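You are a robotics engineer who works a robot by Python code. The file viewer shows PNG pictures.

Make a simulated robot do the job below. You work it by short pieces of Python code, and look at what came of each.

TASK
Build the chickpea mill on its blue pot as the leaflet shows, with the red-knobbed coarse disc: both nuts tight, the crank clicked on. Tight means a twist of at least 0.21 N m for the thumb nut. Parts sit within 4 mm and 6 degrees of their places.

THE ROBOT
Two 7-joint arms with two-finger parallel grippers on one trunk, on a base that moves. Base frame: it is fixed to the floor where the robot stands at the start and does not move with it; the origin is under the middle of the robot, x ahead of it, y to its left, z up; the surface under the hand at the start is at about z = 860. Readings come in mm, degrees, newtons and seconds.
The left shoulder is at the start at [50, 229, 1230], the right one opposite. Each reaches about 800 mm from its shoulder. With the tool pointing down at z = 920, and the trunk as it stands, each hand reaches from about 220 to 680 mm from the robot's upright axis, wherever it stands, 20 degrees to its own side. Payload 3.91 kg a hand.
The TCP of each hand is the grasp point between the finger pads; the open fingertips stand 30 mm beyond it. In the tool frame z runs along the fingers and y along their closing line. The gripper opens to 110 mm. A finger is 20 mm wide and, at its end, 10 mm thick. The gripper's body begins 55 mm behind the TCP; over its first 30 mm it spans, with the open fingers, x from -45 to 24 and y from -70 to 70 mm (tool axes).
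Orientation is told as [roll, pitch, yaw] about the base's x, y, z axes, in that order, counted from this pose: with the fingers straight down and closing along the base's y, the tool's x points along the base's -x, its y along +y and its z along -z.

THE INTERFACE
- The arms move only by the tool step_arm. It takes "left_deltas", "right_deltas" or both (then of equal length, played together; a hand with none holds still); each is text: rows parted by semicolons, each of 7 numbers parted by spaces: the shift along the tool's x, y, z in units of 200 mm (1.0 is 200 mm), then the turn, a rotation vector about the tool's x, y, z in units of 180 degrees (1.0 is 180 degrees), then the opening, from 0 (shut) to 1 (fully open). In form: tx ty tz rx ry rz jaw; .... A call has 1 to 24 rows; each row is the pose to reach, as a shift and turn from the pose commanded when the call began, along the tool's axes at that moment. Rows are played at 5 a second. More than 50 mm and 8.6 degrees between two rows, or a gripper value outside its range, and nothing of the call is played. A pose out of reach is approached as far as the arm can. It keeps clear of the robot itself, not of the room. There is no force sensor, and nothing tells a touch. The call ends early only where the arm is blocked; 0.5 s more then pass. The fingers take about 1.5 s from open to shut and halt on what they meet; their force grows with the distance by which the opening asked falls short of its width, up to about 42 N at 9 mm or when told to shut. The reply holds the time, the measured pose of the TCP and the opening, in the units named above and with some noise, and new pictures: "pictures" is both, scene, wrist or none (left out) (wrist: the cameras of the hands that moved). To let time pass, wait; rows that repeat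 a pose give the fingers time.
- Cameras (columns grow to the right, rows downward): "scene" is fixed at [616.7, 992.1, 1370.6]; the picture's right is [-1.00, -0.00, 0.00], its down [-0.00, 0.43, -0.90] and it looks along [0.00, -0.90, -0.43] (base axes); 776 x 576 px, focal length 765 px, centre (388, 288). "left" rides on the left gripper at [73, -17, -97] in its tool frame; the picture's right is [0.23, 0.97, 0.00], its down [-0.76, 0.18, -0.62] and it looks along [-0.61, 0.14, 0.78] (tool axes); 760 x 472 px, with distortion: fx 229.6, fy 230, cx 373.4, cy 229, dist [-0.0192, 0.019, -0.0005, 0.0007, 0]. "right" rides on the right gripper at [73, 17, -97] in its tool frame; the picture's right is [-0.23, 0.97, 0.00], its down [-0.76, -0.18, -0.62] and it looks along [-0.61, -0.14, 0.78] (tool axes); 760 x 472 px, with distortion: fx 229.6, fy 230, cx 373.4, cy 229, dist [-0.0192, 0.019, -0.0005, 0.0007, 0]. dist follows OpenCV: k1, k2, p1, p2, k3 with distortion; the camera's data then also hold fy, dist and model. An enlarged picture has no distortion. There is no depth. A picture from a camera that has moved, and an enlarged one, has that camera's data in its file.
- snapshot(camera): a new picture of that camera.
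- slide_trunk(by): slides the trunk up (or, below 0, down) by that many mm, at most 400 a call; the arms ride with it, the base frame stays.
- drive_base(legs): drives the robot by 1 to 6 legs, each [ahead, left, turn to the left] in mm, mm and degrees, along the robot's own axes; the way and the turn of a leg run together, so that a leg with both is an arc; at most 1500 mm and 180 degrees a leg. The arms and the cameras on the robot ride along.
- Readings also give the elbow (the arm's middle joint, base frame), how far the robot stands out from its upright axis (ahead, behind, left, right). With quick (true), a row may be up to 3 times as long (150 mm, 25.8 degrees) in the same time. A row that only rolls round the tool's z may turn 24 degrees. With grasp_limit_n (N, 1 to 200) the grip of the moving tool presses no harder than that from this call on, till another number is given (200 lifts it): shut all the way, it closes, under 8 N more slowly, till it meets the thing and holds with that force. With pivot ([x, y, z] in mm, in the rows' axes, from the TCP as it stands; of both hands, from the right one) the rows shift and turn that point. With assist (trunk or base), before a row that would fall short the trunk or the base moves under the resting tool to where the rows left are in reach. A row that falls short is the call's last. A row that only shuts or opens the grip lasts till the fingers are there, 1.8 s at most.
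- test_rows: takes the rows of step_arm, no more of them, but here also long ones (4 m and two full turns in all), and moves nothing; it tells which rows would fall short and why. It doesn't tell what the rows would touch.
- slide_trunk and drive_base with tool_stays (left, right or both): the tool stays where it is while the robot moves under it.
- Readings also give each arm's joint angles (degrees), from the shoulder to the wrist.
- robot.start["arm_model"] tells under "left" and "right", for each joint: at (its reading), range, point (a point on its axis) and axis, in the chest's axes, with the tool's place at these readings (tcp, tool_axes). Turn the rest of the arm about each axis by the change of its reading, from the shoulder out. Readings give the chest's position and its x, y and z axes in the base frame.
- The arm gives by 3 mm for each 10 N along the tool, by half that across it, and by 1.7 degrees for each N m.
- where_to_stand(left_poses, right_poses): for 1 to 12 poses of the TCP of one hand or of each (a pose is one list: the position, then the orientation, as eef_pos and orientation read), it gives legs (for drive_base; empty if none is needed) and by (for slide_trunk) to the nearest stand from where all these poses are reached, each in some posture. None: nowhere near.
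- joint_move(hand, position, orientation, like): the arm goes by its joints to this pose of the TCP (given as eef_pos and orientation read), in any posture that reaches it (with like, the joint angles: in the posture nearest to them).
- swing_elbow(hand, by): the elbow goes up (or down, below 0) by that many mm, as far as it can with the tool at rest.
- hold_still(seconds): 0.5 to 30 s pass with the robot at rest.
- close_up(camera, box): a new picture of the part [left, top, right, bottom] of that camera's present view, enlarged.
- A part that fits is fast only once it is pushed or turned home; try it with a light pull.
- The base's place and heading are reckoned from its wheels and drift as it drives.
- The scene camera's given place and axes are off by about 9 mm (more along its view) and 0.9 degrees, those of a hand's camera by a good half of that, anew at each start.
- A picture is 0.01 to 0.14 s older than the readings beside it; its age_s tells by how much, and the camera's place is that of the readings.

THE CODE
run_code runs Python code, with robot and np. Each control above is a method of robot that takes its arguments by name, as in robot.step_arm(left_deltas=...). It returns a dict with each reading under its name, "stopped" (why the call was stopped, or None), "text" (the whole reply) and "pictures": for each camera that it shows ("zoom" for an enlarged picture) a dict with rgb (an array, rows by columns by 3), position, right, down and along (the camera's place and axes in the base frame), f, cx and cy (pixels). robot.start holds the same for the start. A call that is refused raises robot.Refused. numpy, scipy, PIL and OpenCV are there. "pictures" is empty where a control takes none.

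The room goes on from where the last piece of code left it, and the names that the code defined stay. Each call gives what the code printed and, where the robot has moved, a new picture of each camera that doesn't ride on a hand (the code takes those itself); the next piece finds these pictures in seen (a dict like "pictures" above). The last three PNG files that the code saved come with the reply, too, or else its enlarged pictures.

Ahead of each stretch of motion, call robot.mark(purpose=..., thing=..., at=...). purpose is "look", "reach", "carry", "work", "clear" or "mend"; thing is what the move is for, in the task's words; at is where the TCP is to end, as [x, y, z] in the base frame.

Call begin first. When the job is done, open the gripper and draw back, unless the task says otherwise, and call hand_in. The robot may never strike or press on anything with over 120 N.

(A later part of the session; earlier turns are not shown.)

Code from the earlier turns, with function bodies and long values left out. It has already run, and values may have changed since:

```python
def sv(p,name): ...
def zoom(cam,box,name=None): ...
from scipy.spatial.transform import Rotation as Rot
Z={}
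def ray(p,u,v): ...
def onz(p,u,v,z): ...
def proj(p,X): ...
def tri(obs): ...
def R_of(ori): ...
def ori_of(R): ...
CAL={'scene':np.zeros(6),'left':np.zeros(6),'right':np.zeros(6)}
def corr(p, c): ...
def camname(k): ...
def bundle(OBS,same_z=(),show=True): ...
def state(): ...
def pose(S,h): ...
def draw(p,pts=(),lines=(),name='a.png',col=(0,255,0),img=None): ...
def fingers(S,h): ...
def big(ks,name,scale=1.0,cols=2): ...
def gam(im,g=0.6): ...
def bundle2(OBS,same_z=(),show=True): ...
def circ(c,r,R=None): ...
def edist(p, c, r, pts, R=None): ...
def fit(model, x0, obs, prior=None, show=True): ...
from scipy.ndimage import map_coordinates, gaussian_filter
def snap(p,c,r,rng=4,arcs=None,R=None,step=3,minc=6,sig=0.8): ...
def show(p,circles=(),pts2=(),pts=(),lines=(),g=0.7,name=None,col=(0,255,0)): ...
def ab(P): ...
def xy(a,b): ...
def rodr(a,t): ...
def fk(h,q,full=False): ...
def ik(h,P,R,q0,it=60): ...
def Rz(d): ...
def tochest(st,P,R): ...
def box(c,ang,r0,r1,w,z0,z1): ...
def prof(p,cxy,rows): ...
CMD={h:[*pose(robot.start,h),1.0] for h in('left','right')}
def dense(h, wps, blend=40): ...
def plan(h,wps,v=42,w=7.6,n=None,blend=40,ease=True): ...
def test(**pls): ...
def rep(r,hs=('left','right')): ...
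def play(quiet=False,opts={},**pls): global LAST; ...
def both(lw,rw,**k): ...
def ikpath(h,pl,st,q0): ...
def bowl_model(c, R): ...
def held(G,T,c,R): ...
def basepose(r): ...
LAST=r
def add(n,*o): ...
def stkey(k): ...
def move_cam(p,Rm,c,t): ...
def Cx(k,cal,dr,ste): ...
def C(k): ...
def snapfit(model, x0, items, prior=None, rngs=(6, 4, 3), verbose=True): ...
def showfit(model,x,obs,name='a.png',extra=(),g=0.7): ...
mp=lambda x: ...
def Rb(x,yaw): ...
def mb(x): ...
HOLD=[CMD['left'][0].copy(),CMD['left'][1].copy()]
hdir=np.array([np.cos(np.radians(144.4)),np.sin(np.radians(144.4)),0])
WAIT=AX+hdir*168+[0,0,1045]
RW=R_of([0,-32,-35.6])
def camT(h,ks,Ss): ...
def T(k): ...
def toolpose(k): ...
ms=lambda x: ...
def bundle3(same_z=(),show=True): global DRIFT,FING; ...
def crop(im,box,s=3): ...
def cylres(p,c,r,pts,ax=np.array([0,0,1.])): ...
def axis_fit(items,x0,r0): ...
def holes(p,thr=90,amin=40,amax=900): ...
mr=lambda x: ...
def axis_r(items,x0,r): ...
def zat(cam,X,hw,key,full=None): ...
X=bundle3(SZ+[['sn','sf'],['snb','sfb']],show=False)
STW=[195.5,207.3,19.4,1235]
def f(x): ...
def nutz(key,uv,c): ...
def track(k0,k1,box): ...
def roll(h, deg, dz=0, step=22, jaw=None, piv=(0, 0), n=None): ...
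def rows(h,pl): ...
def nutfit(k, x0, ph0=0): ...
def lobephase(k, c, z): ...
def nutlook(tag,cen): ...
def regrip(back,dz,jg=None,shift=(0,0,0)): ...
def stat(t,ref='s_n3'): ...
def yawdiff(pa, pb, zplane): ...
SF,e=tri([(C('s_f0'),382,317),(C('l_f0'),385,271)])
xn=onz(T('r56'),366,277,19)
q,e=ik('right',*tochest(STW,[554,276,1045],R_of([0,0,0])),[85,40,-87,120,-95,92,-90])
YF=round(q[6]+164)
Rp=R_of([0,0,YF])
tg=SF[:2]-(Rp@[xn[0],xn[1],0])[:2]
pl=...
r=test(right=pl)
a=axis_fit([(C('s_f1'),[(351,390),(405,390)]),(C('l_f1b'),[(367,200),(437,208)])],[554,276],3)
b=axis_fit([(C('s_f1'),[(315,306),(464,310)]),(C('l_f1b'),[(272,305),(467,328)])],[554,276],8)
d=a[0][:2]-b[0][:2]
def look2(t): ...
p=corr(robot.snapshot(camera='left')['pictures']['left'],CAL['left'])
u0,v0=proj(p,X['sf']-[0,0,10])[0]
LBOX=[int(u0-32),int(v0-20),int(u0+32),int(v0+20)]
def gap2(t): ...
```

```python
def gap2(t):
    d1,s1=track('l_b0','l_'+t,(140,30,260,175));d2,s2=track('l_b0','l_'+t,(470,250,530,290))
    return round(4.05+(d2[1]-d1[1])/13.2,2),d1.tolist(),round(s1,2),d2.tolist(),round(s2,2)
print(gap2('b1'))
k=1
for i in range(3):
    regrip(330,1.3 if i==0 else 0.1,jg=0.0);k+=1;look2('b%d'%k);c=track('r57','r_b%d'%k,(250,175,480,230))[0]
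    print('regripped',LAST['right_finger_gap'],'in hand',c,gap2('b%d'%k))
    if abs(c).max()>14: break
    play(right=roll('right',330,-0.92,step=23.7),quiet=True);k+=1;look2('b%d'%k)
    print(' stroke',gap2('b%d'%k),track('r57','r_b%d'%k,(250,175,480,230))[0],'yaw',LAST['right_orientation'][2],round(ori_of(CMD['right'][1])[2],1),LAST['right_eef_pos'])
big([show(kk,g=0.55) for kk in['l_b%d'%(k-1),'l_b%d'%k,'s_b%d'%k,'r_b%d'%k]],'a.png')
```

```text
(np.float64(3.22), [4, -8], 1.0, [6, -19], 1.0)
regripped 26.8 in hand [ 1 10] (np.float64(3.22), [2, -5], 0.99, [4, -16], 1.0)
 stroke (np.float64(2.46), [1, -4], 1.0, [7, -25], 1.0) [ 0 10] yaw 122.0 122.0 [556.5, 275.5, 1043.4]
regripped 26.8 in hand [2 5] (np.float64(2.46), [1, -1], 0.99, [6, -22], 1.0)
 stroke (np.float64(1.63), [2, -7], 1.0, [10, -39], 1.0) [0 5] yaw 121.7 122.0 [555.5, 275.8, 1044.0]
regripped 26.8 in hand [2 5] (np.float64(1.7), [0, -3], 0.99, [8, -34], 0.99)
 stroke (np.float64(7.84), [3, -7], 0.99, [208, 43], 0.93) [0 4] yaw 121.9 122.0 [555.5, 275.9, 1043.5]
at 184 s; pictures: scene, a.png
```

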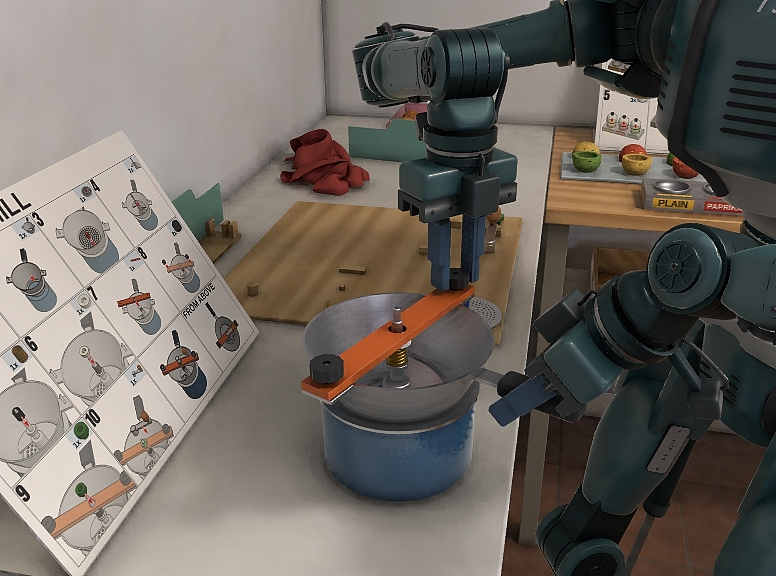

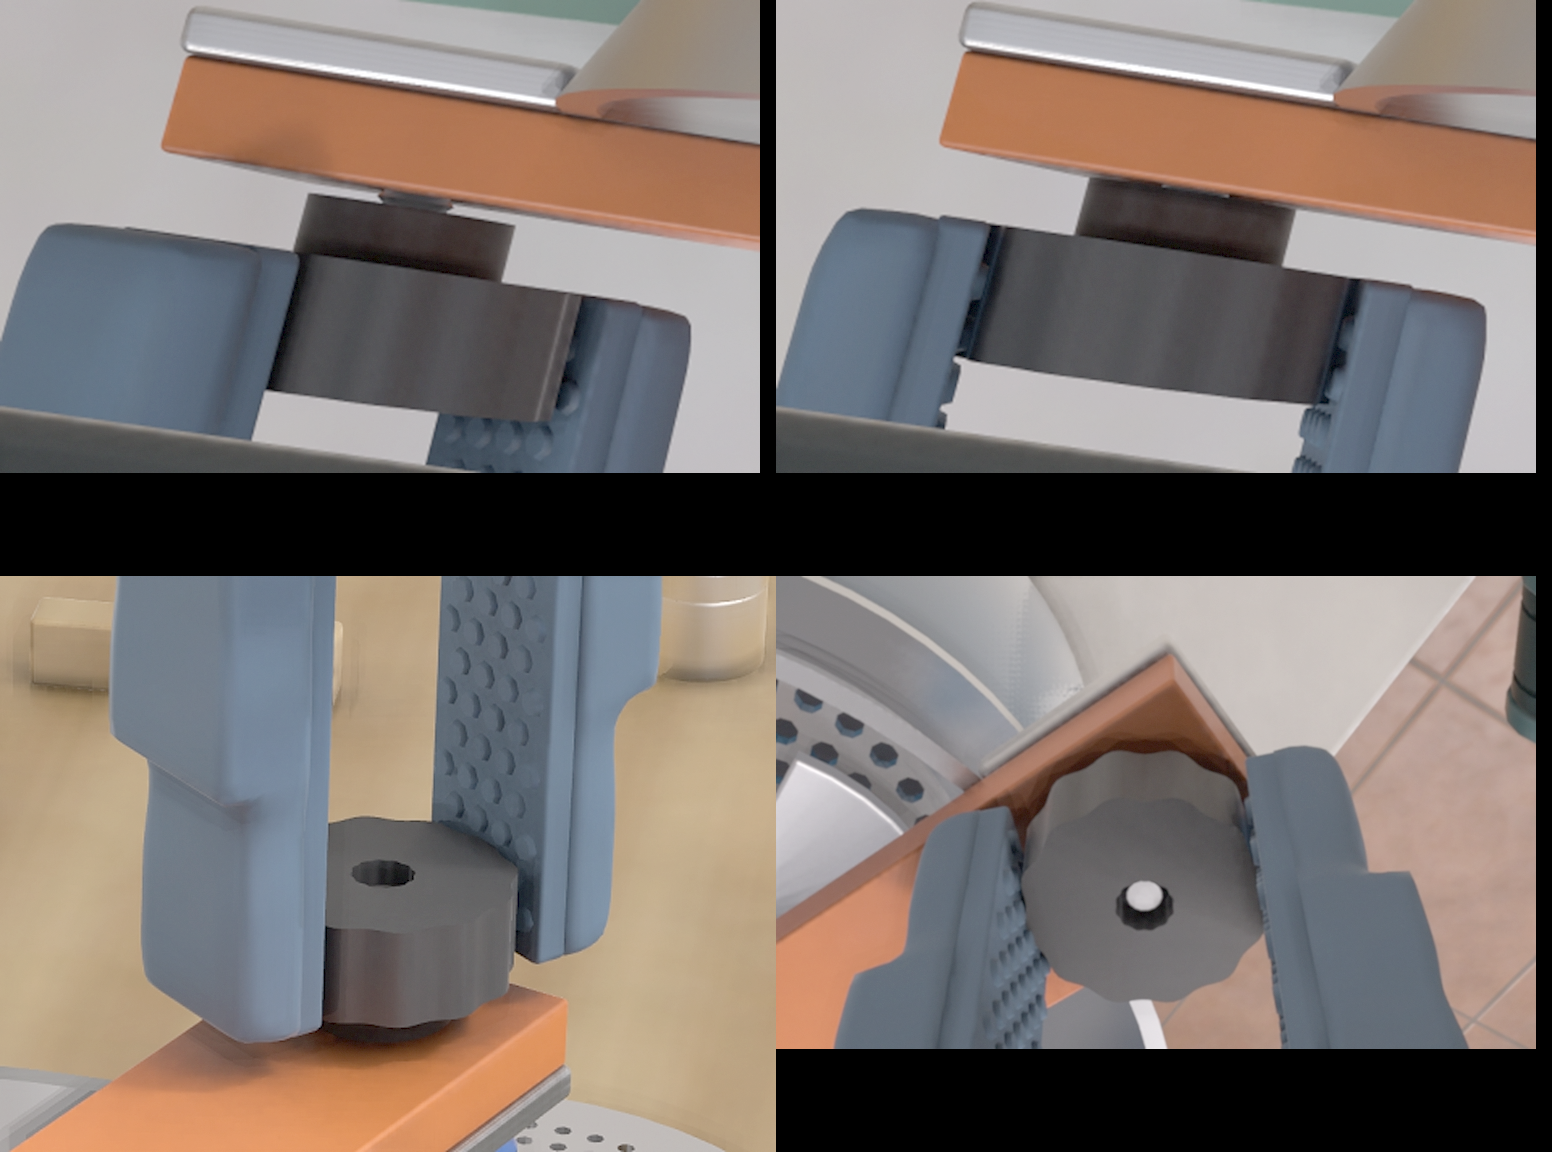

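```python
def lagyaw(): 
    e=Rot.from_matrix(pose(LAST,'right')[1]@CMD['right'][1].T).as_rotvec();return round(np.degrees(e[2]),2)
regrip(330,0.1,jg=0.0);k+=1;look2('b%d'%k);ph0=lobephase('r_b%d'%k,(-0.4,0),18.5);print(ph0,lagyaw());tot=0
for a in(140,40,40,40,40):
    play(right=roll('right',a,-a/400,step=20 if a>50 else 13.5),quiet=True);tot+=a;k+=1;look2('b%d'%k);ph=lobephase('r_b%d'%k,(-0.4,0),18.5)
    print(tot,'phase',ph,'lag',lagyaw(),'q7',LAST['right_joint angles'][6],LAST['right_finger_gap'])
    if lagyaw()>0.75 and abs((ph[0]-ph0[0]+15)%30-15)>1.5: break
big([show(kk,g=0.55) for kk in['l_b%d'%k,'s_b%d'%k,'r_b%d'%(k-1),'r_b%d'%k]],'a.png')
```

```text
(np.float64(28.6), np.float64(0.37)) 0.0
140 phase (np.float64(28.5), np.float64(0.38)) lag 0.2 q7 -24.6 26.8
180 phase (np.float64(28.3), np.float64(0.75)) lag 1.0 q7 14.4 26.5
220 phase (np.float64(8.8), np.float64(0.38)) lag 1.2 q7 54.4 26.5
at 192 s; pictures: scene, a.png
```

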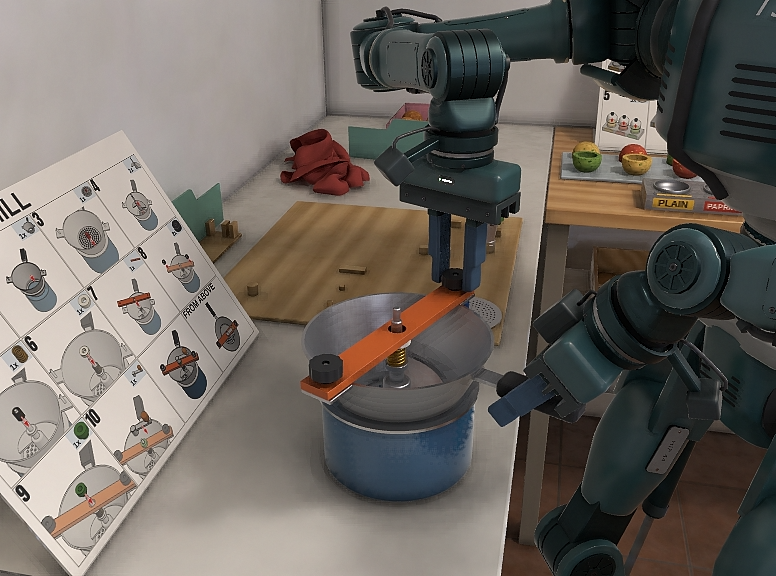

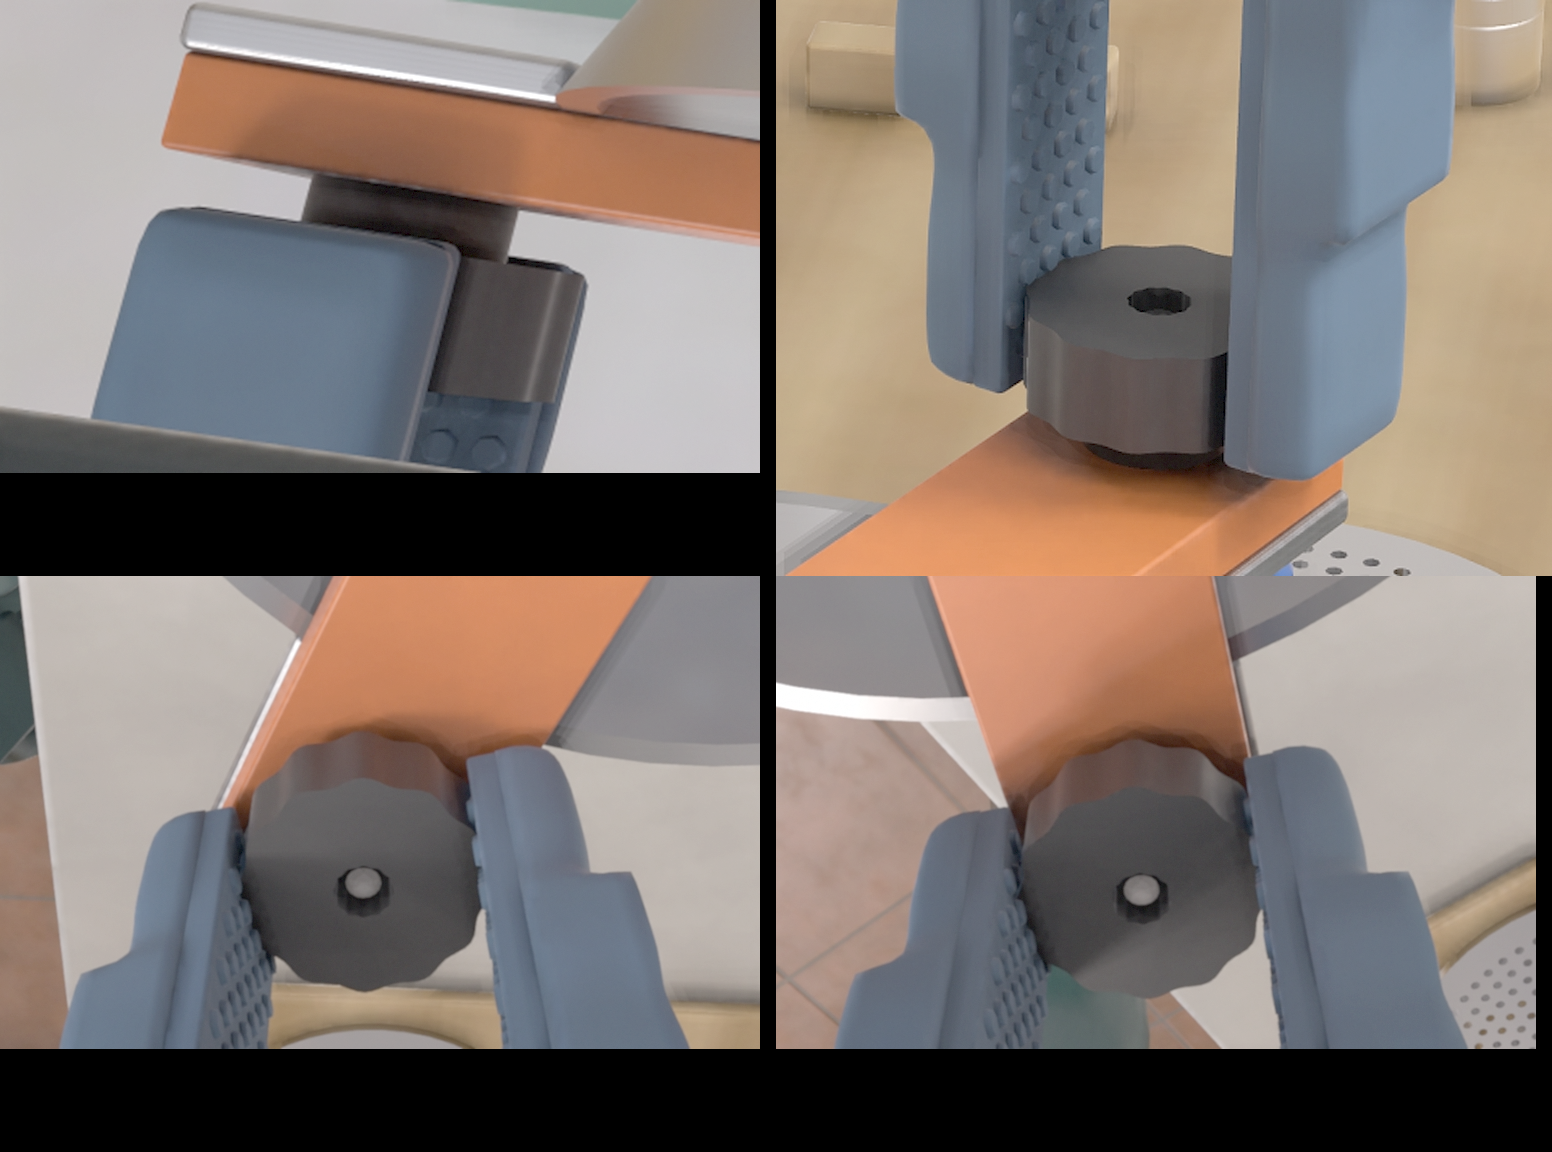

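```python
F0=robot.snapshot(camera='right')['pictures']['right'];q0=LAST['right_joint angles']
robot.mark(purpose='clear',thing='second thumb nut',at=[*CMD['right'][0][:2],1085])
P,R,_=CMD['right'];play(right=[(P,R,0.38)])
F1=robot.snapshot(camera='right')['pictures']['right'];print(q0,LAST['right_joint angles']);print(yawdiff(F0,F1,180))
G=X['green'];HB=X['hub']
cs=[(G,12),(G-[0,0,8],12),([G[0],G[1],867.3],8),(G,5.5),(HB,11.5),([HB[0],HB[1],867.3],11.5)]
big([show(k,cs) for k in['s_crank','r4','r6','l3']],'a.png')
pl=plan('right',[([P[0],P[1],1085],None,0.38,12),([520,0,1070],[0,0,-118],0.38),([G[0],G[1],1010],[0,0,-103],0.38),([G[0],G[1],908],None,0.36)],v=44,w=8.2,blend=40)
print(len(pl));r=test(right=pl)
print(ikpath('right',pl,STW,LAST['right_joint angles']))
```

```text
right t 192.5 pos [ 557.   275.5 1041.4] ori [0.0, -0.1, -127.8] gap 41.5 | meas-cmd [1.7 0.3 0.5] [-0.1  0.1  0.2] q [81, 27, -81, 116, -95, 98, 55]
[80.9, 27.0, -81.4, 116.1, -95.4, 97.5, 54.4] [80.9, 27.1, -81.4, 115.9, -95.4, 97.5, 55.2]
([2.08, 1.72, -0.25, -0.09, -0.35, 1.48], 64, np.float64(0.461))
17
right hand would fall short: row 6, 7, 8, 9, 10, 11, 12, 13, 14, 15, 16, 17 (row 6: joint 4 at its end (1 is at the shoulder); short by 7.0 mm and 0.0 degrees; another posture of the arm reaches the last pose; with assist the robot looks for a place from which the rows are in reach)
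[[  95.    28.   -91.   116.   -86.    89.    56.     0. ]
 [ 102.    32.   -95.   121.   -80.    86.    54.     0. ]
 [ 104.    40.   -97.   128.   -80.    85.    51.     0. ]
 [ 105.    49.   -98.   134.   -81.    86.    47.     0. ]
 [ 105.    59.   -98.   140.   -81.    88.    42.     0. ]
 [ 103.    70.   -96.   144.   -82.    90.    34.     3.5]
 [  99.    82.   -91.   144.   -83.    93.    24.    35.3]
 [  91.    95.   -84.   144.   -84.    94.    12.    55.8]
 [  80.   109.   -77.   144.   -86.    89.    -3.    69.1]
 [  71.   122.   -75.   144.   -86.    81.   -18.    67.1]
 [  66.   132.   -78.   144.   -87.    73.   -33.    43.3]
 [  63.   139.   -83.   144.   -87.    67.   -46.     0. ]
 [  60.   143.   -88.   139.   -86.    61.   -60.     0. ]
 [  54.   144.   -93.   133.   -85.    52.   -71.     0. ]
 [  45.   137.   -99.   130.   -88.    39.   -69.     0. ]
 [  36.   129.  -100.   127.   -93.    28.   -61.     0. ]
 [  28.   125.   -98.   126.   -96.    21.   -56.     0. ]]
at 193 s; pictures: scene, a.png
```

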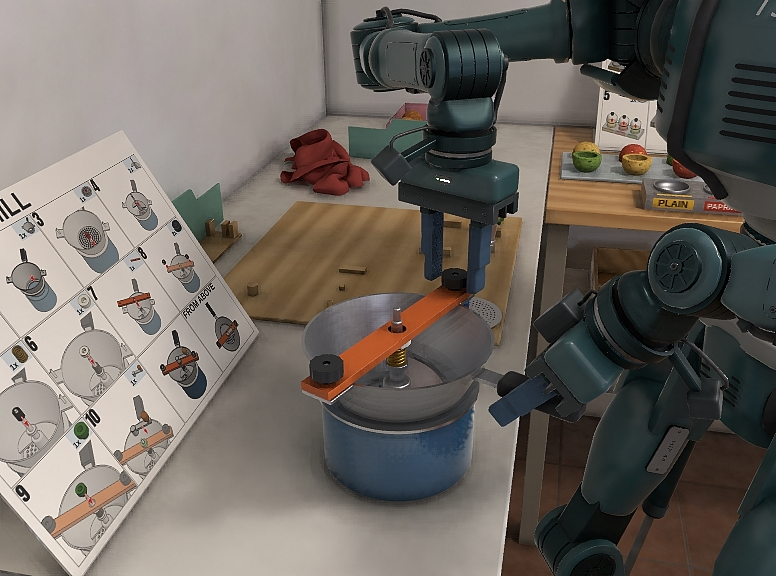

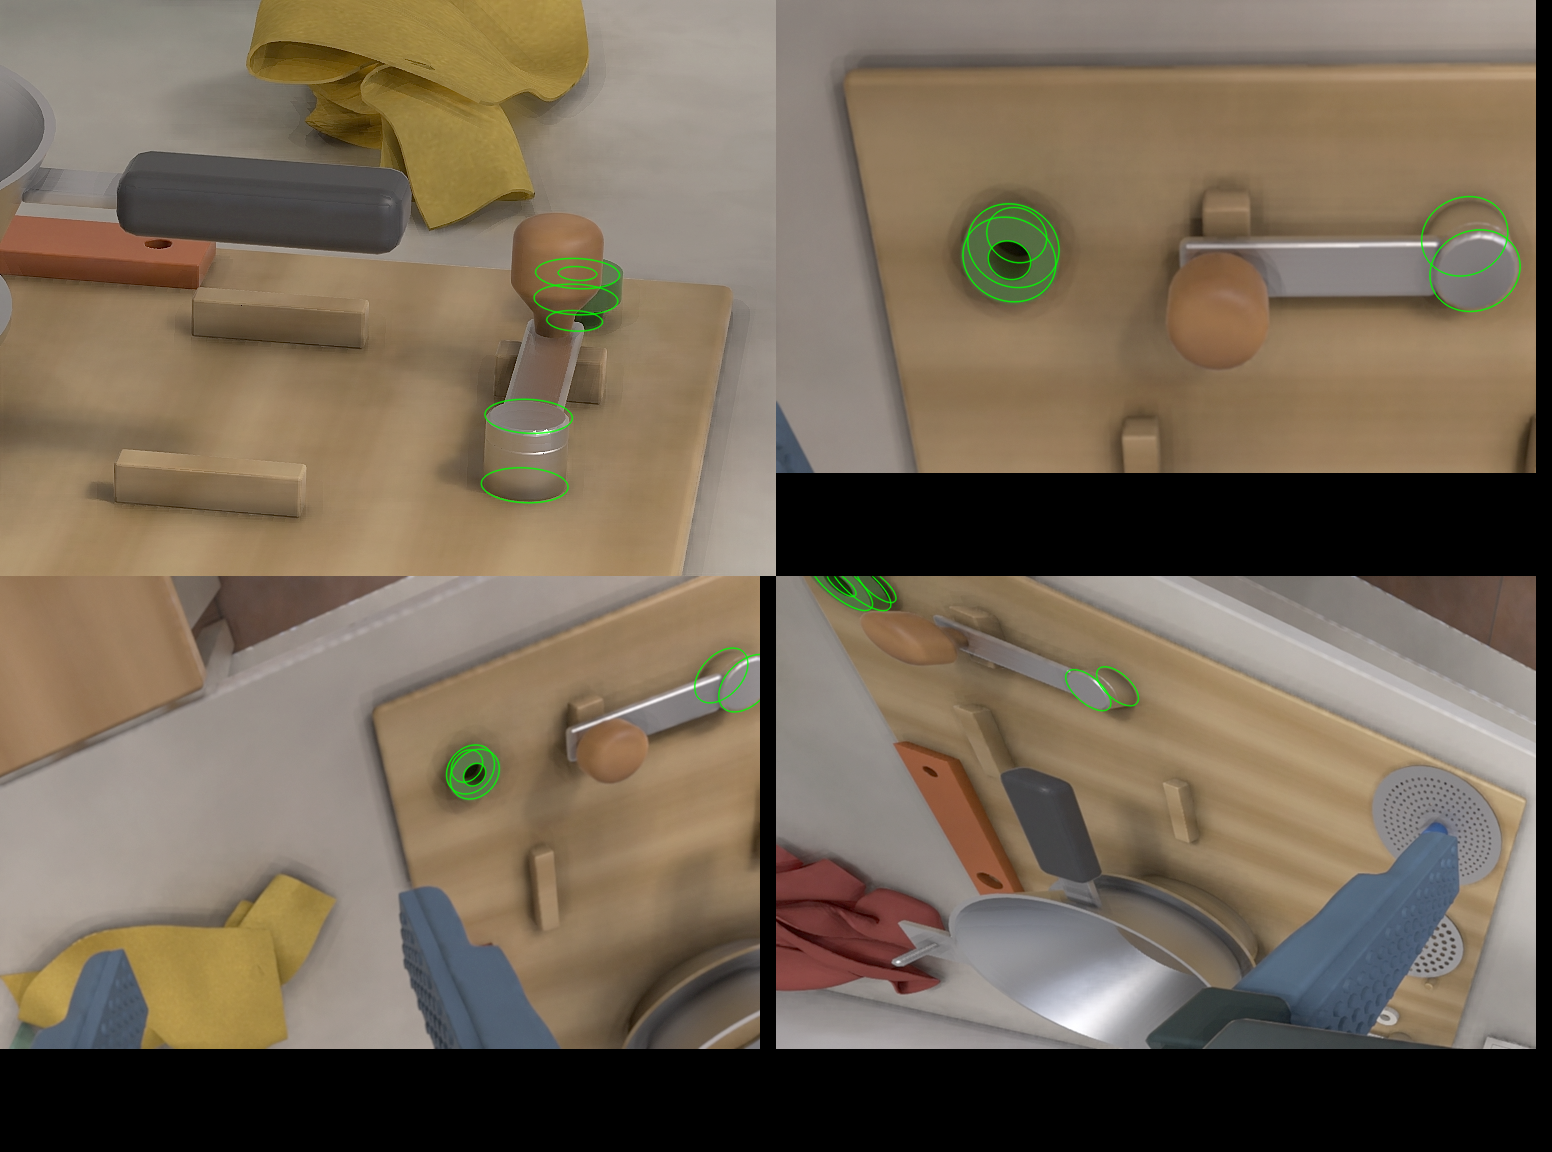

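```python
P=CMD['right'][0]
pl=plan('right',[([P[0],P[1],1085],None,0.38,12),([600,60,1060],[0,0,-120],0.38,90),([570,-200,1010],[0,0,-110],0.38,80),([G[0],G[1],985],[0,0,-103],0.38,25),([G[0],G[1],908],None,0.36)],v=44,w=8.2,blend=40)
print(len(pl));r=test(right=pl)
qs=ikpath('right',pl,STW,LAST['right_joint angles'])
for q,(Pq,_,_) in zip(qs,pl):
    el=fk('right',q[:7],True)[2][3];print(Pq.round(),q,(Rz(19.4)@el+[195.5,207.3,1233]).round())
if 'every row' in r['text']:
    robot.mark(purpose='reach',thing='green bush',at=[G[0],G[1],906])
    play(right=pl)
    Z['r58']=zoom('right',[315,150,445,250]);zat('scene',G,40,'s_g');Z['r59']=zoom('right',[250,2,510,200])
    big([show('r58',g=0.6),show('s_g',g=0.6,lines=fingers(LAST,'right')),show('r59')],'a.png')
```

```text
18
every row is in reach
[ 555.  275. 1065.] [ 95.  28. -91. 116. -86.  89.  56.   0.] [ 627.  -19. 1257.]
[ 561.  248. 1082.] [102.  33. -95. 119. -81.  86.  52.   0.] [ 619.  -47. 1288.]
[ 570.  207. 1077.] [103.  41. -98. 124. -81.  85.  47.   0.] [ 609.  -90. 1286.]
[ 578.  165. 1072.] [103.  50. -99. 128. -83.  86.  40.   0.] [ 591. -134. 1278.]
[ 586.  123. 1067.] [102.  59. -98. 130. -84.  88.  32.   0.] [ 567. -175. 1267.]
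[ 592.   81. 1061.] [ 99.  69. -97. 132. -86.  89.  24.   0.] [ 534. -216. 1251.]
[ 593.   38. 1055.] [ 95.  78. -93. 134. -88.  90.  14.   0.] [ 497. -246. 1239.]
[ 592.   -4. 1048.] [ 90.  87. -89. 134. -90.  90.   4.   0.] [ 455. -271. 1233.]
[ 588.  -46. 1040.] [ 82.  96. -84. 134. -91.  88.  -6.   0.] [ 410. -289. 1237.]
[ 583.  -88. 1032.] [ 73. 104. -79. 133. -90.  84. -17.   0.] [ 371. -298. 1253.]
[ 578. -130. 1024.] [ 66. 111. -76. 130. -89.  77. -28.   0.] [ 339. -299. 1275.]
[ 566. -170. 1015.] [ 59. 118. -77. 127. -87.  71. -39.   0.] [ 311. -295. 1303.]
[ 541. -203. 1006.] [ 55. 125. -80. 127. -86.  63. -49.   0.] [ 284. -286. 1329.]
[ 504. -224.  997.] [ 53. 132. -85. 129. -85.  56. -58.   0.] [ 256. -273. 1350.]
[ 465. -238.  990.] [ 49. 138. -91. 131. -84.  48. -66.   0.] [ 238. -256. 1375.]
[ 440. -248.  962.] [ 41. 137. -97. 130. -86.  36. -69.   0.] [ 260. -252. 1392.]
[ 440. -248.  925.] [ 32. 129. -98. 127. -92.  26. -61.   0.] [ 311. -263. 1384.]
[ 440. -248.  908.] [ 25. 125. -96. 126. -96.  19. -55.   0.] [ 341. -266. 1378.]
right t 196.7 pos [ 440.8 -248.   909.1] ori [0.2, 0.1, -102.8] gap 40.4 | meas-cmd [ 1.2 -0.5  1.1] [ 0.1 -0.2  0.2] q [77, 136, -118, 125, -105, 54, -66]
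at 197 s; pictures: scene, a.png
```

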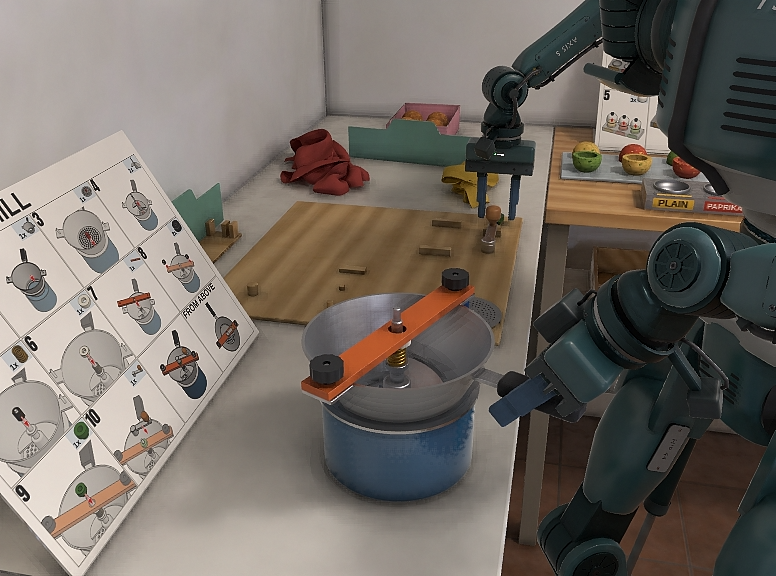

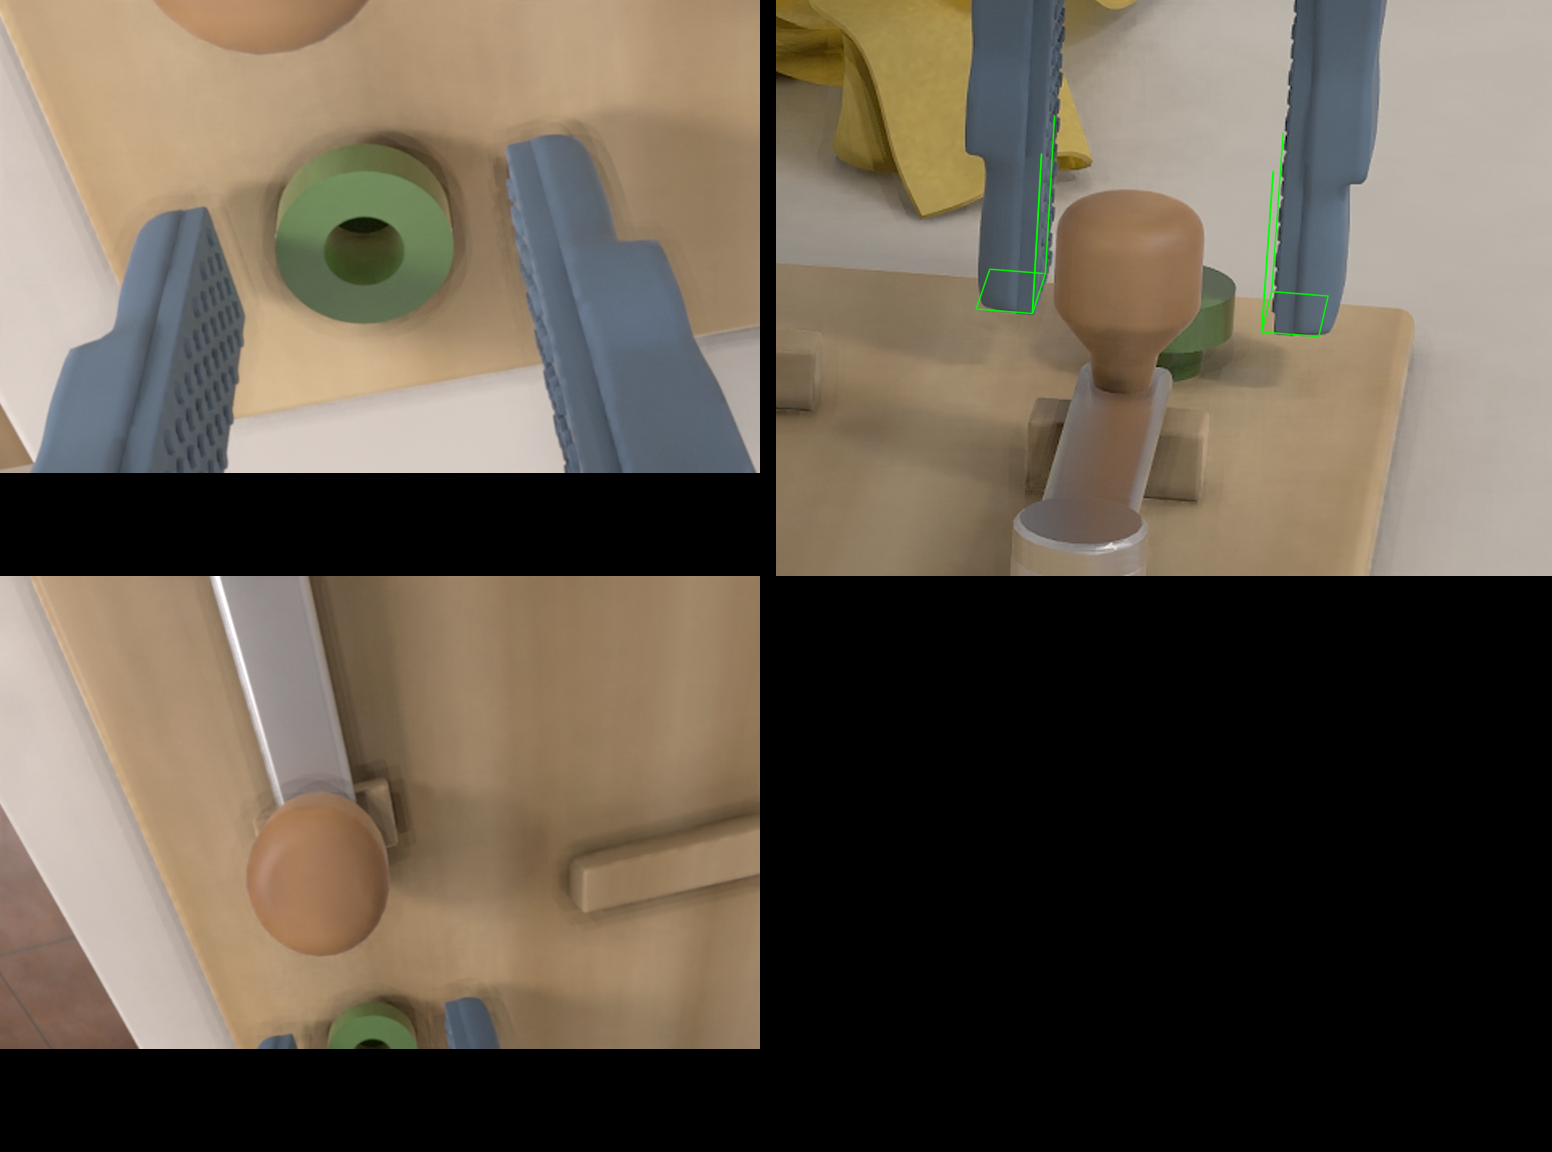

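```python
p=T('r58')
for r_ in(12.0,12.3):
    x0=onz(p,364,251,26.5);pts=snap(p,x0,r_,rng=5,arcs=[(70,290)],step=3)
    xg=fit(lambda x:{'d':(x[:3],r_)},x0,[(p,'d',pts)])
ps=C('s_g');print('scene',[nutz('s_g',uv,G) for uv in[(459,292),(457,333),(424,368)]])
print('hole r',fit(lambda x:{'d':([x[0],x[1],26.5],x[2])},[0,0,5.5],[(p,'d',[(323,251),(404,251),(364,217),(364,285)])]))
print('outer r at 26.5',fit(lambda x:{'d':([x[0],x[1],26.5],x[2])},[0,0,12],[(p,'d',pts)]))
print('underside z',fit(lambda x:{'d':([xg[0],xg[1],x[0]],12.3)},[34],[(p,'d',[(364,143),(320,153),(410,155)])]))
```

```text
[3.1, -0.1, 20.7] rms 0.21
[1.4, -0.5, 23.6] rms 0.29
scene [array([ 426.3, -247.5,  881.1]), array([ 426.2, -247.5,  873.3]), array([ 431.7, -247.5,  866.6])]
[-0.5, -0.9, 5.7] rms 0.26
hole r [-0.5 -0.9  5.7]
[-0.4, -0.8, 12.6] rms 0.29
outer r at 26.5 [-0.4 -0.8 12.6]
[31.6] rms 0.31
underside z [31.6]
at 197 s; pictures: none, as the robot has not moved
```

```python
P=CMD['right'][0]+CMD['right'][1]@[-0.4,-0.8,0]+[0,0,-2.8];R=CMD['right'][1]
play(right=[(P,R,0.3),(P,R,0.0),(P,R,0.0)])
Z['r60']=zoom('right',[335,165,425,240])
robot.mark(purpose='carry',thing='green bush',at=[615,361,1038])
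if 21<LAST['right_finger_gap']<27:
    play(right=[(P+[0,0,z],R,0.0) for z in(3,12,30,50,65)])
    Z['r61']=zoom('right',[335,165,425,240]);zat('scene',G+[0,0,62],40,'s_g2')
    zat('scene',X['tip2']-[0,0,10],40,'s_t0');zat('left',X['tip2']-[0,0,12],30,'l_t0')
    big([show('r61',g=0.6),show('s_g2',g=0.6),show('s_t0'),show('l_t0')],'a.png')
```

```text
right t 197.6 pos [ 439.5 -248.4  907.7] ori [0.2, 0.1, -102.8] gap 23.6 | meas-cmd [ 0.8 -0.7  2.5] [ 0.1 -0.2  0.2] q [77, 135, -119, 125, -106, 53, -66]
right t 199.1 pos [ 438.4 -248.8  970.7] ori [0.0, 0.2, -103.0] gap 23.6 | meas-cmd [-0.3 -1.1  0.5] [ 0.2 -0.   0. ] q [68, 142, -104, 130, -94, 58, -70]
at 199 s; pictures: scene, a.png
```

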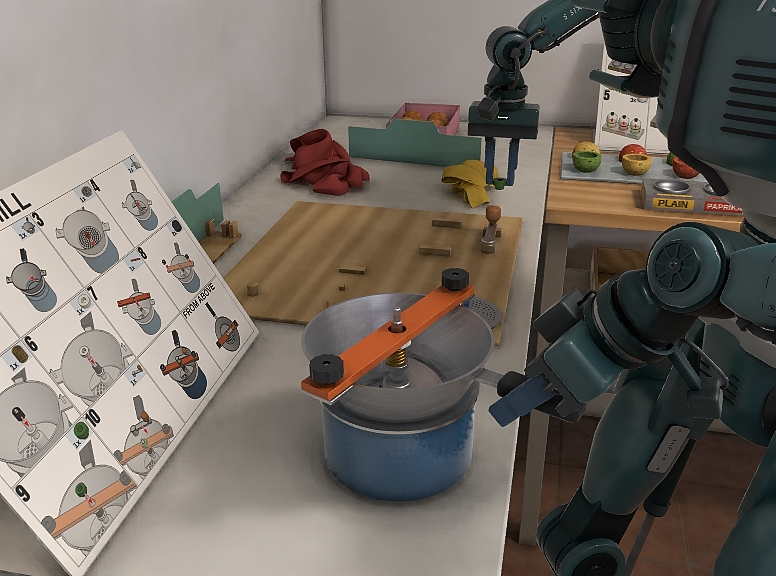

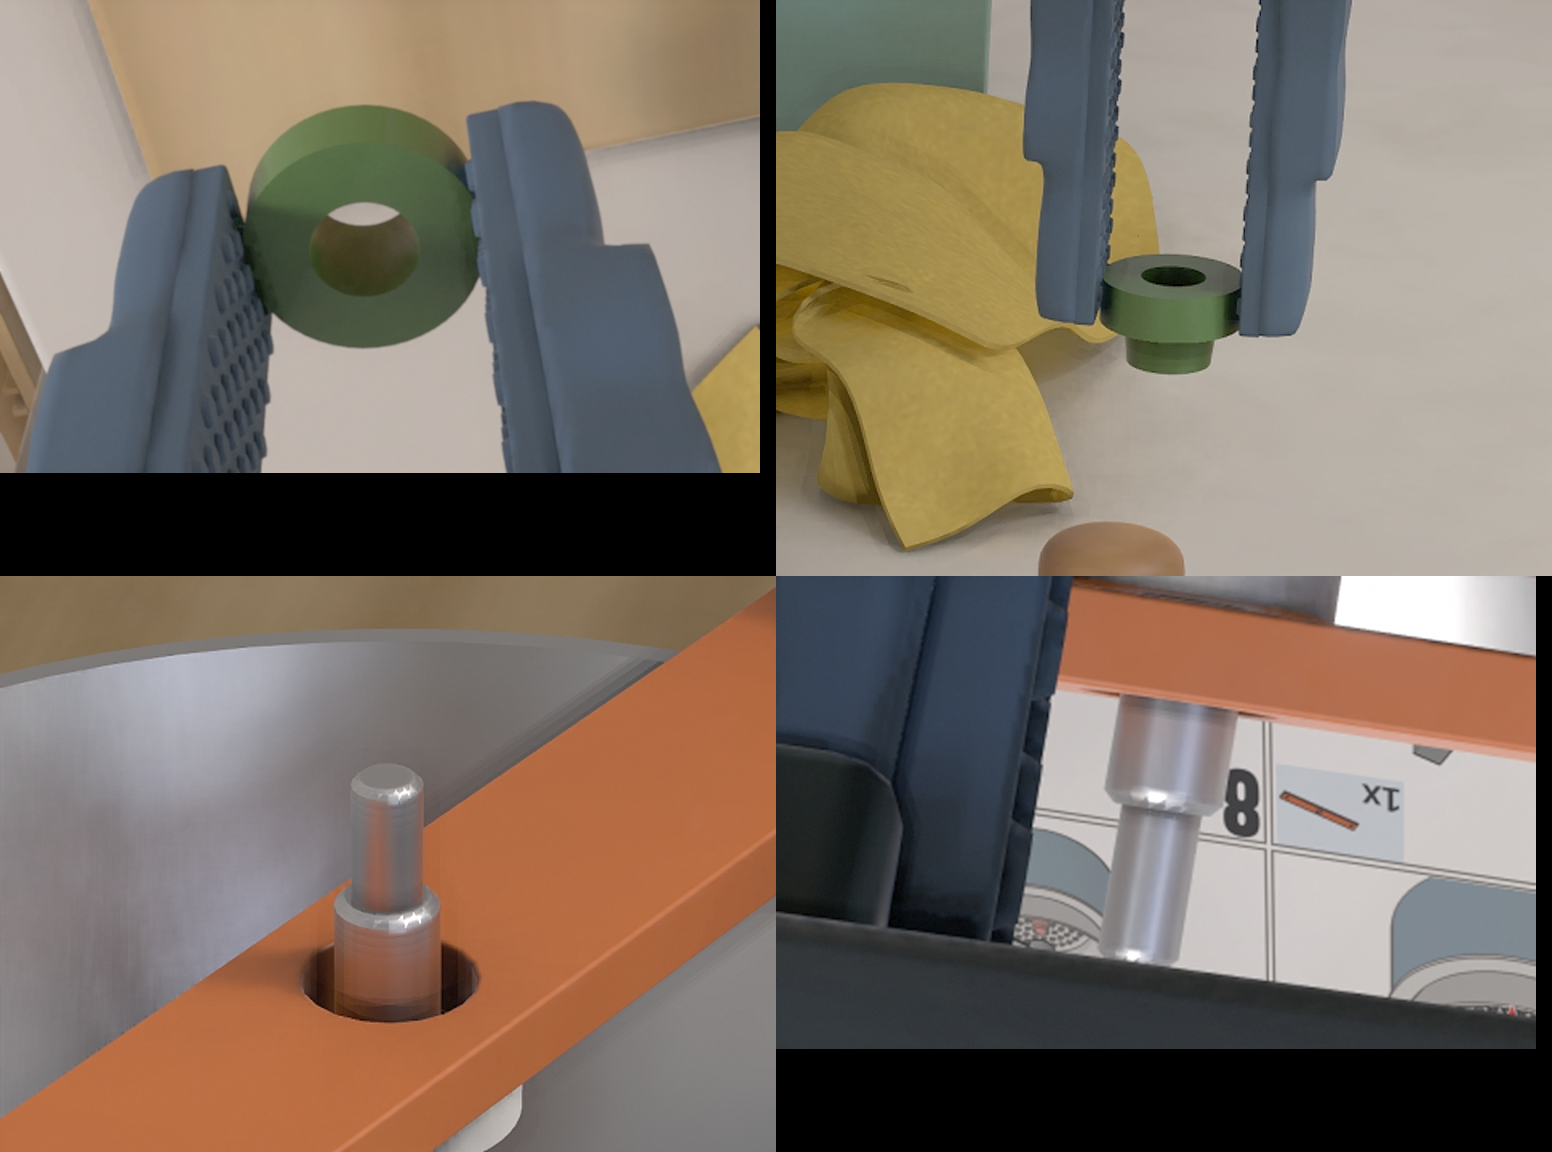

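```python
xg=onz(T('r61'),364,249,23.8);print(xg)
tp,e=tri([(C('s_t0'),387,202),(C('l_t0'),364,387)]);print(tp,e)
tg=tp[:2]+[-0.5,0.3]-(CMD['right'][1]@[xg[0],xg[1],0])[:2]
plr=plan('right',[([560,-215,1010],None,0,70),([610,60,1085],None,0,90),([*tg,1095],None,0,25),([*tg,1071],None,0)],v=44,blend=40)
P,R,_=CMD['left'];CMD['left'][2]=0.42
pll=[(P,R,0.42)]*3+plan('left',[(HOLD[0]+hdir*12+[0,0,28],[0,-37,-35.6],0.65),(WAIT,RW,0.9)],v=14);CMD['left'][2]=0
pll+=[pll[-1]]*(len(plr)-len(pll));print(len(plr),len(pll))
r=test(left=pll,right=plr)
if 'every row' in r['text']:
    play(left=pll,right=plr)
    ks=[zat('scene',tp,40,'s_t1'),zat('left',tp,32,'l_t1')];Z['r62']=zoom('right',[345,160,415,225])
    big([show(k,g=0.6) for k in ks+['r62']],'a.png')
```

```text
[ 0.1 -0.2 23.8]
[ 615.5  361.9 1029. ] [0.1 0.1]
18 18
every row is in reach
left t 203.1 pos [ 478.   457.  1043.1] ori [0.0, -32.0, -35.8] gap 99.1 | meas-cmd [ 0.  -2.  -1.9] [-0.   0.  -0.2] q [92, 67, -101, 140, -109, 53, -157]
right t 203.1 pos [ 613.8  363.7 1069.8] ori [0.0, 0.1, -103.0] gap 23.6 | meas-cmd [-1.3  1.7 -1.2] [ 0.1 -0.   0. ] q [86, 12, -81, 89, -95, 98, 18]
at 203 s; pictures: scene, a.png
```

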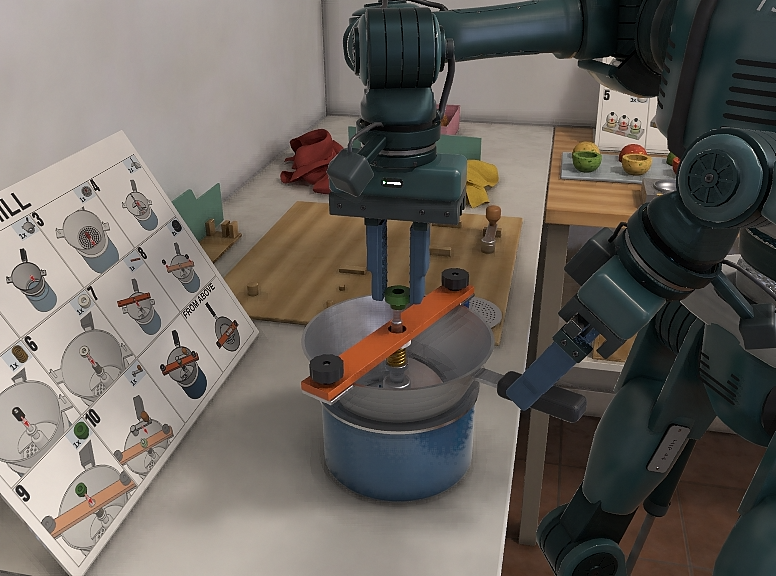

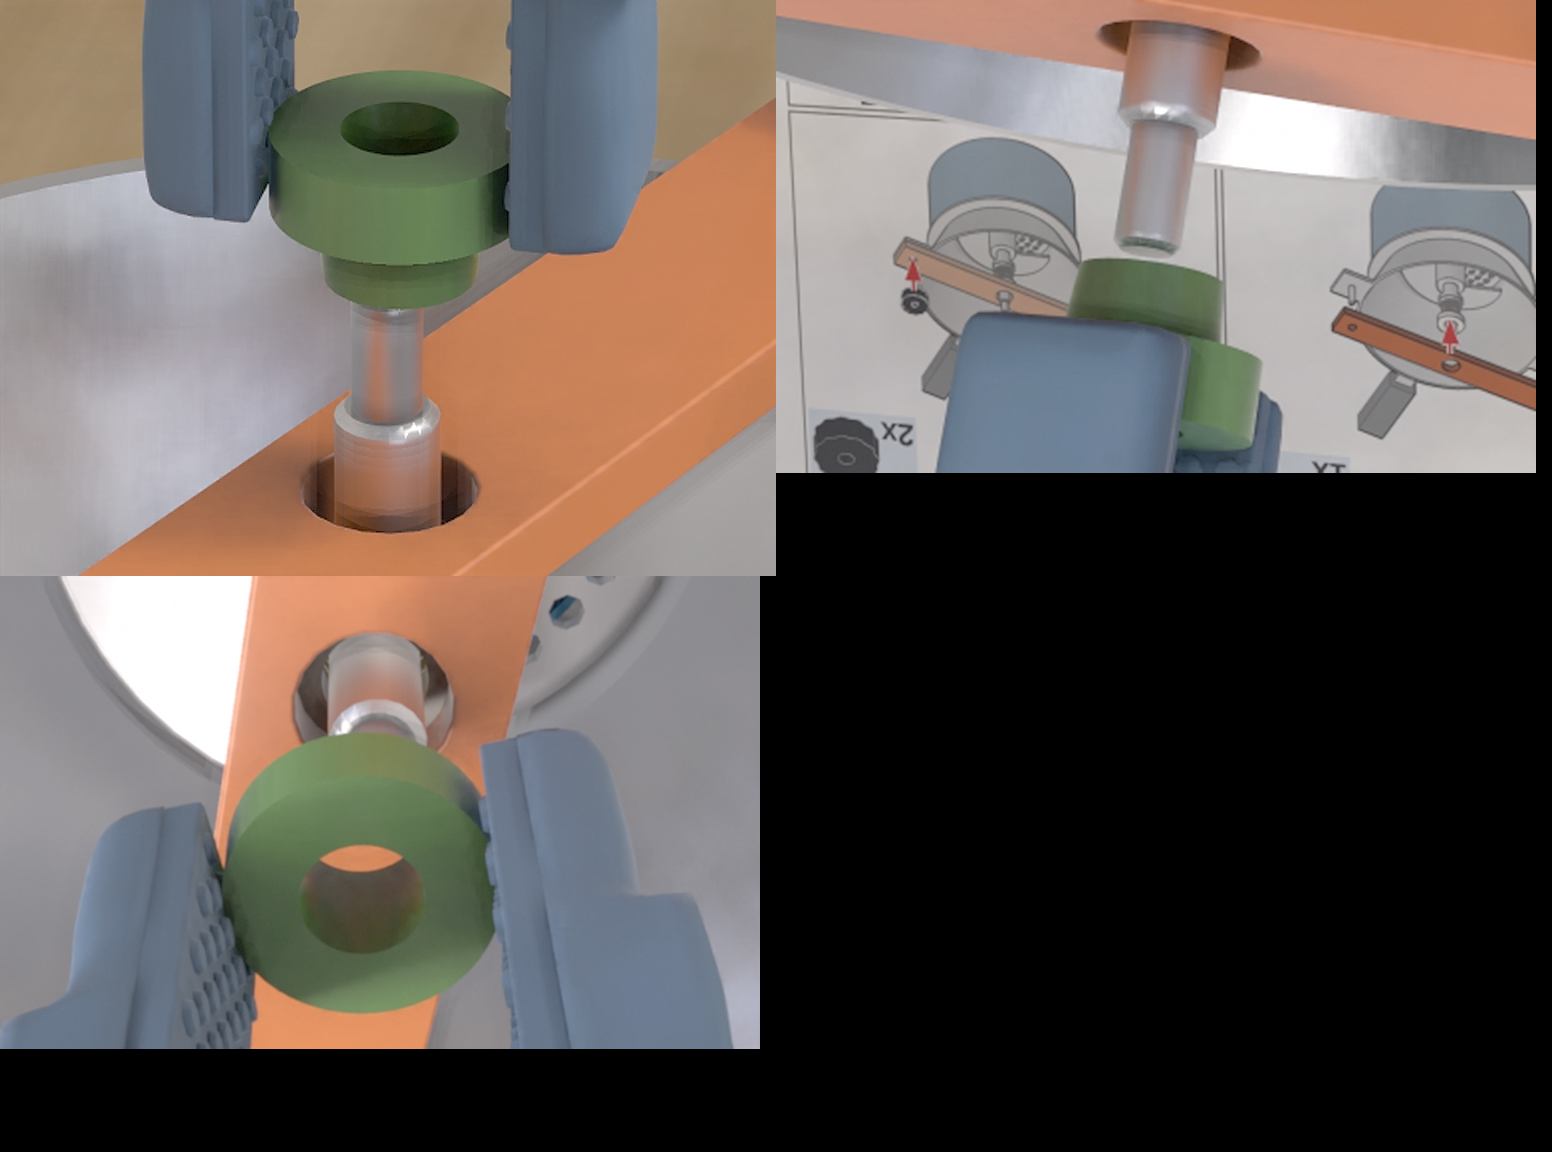

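```python
a=axis_fit([(C('s_t1'),[(335,470),(441,470)]),(C('l_t1'),[(349,70),(448,78)])],[615,361],5);print('shaft',a)
b=axis_fit([(C('s_t1'),[(325,268),(476,268)]),(C('l_t1'),[(297,295),(445,312)])],[615,361],7.5);print('spigot',b)
hh,e=tri([(C('s_t1'),391,491),(C('l_t1'),403,44)]);print('bar hole',hh,e)
gt,e=tri([(C('s_t1'),400,128),(C('r62'),363,323)]);print('bush top',nutz('s_t1',(400,128),b[0]))
d=(a[0][:2]*0.6+hh[:2]*0.4)-b[0][:2];print(d)
if np.linalg.norm(d)<2.8:
    P=CMD['right'][0]+[d[0],d[1],0];R=CMD['right'][1]
    play(right=[(P+[0,0,-z],R,0) for z in(0.5,2,6,11,15,18,21,23.5)])
    ks=[zat('scene',tp-[0,0,12],40,'s_t2'),zat('left',tp-[0,0,12],32,'l_t2')];Z['r63']=zoom('right',[345,160,415,225])
    big([show(k,g=0.6) for k in ks+['r63']],'a.png')
```

```text
shaft (array([615.4, 360.7,   5.2]), array([-0., -0.,  0.,  0.]))
spigot (array([614.2, 362.5,   7.4]), array([-0.1, -0.1,  0.1,  0.1]))
bar hole [ 615.1  361.5 1007.5] [1.2 1.2]
bush top [ 614.2  362.5 1046.6]
[ 1.1 -1.4]
right t 205.0 pos [ 616.3  360.3 1047.6] ori [0.0, 0.1, -103.0] gap 23.6 | meas-cmd [ 0.1 -0.3  0.1] [ 0.1 -0.   0. ] q [83, 13, -82, 90, -97, 96, 18]
at 205 s; pictures: scene, a.png
```

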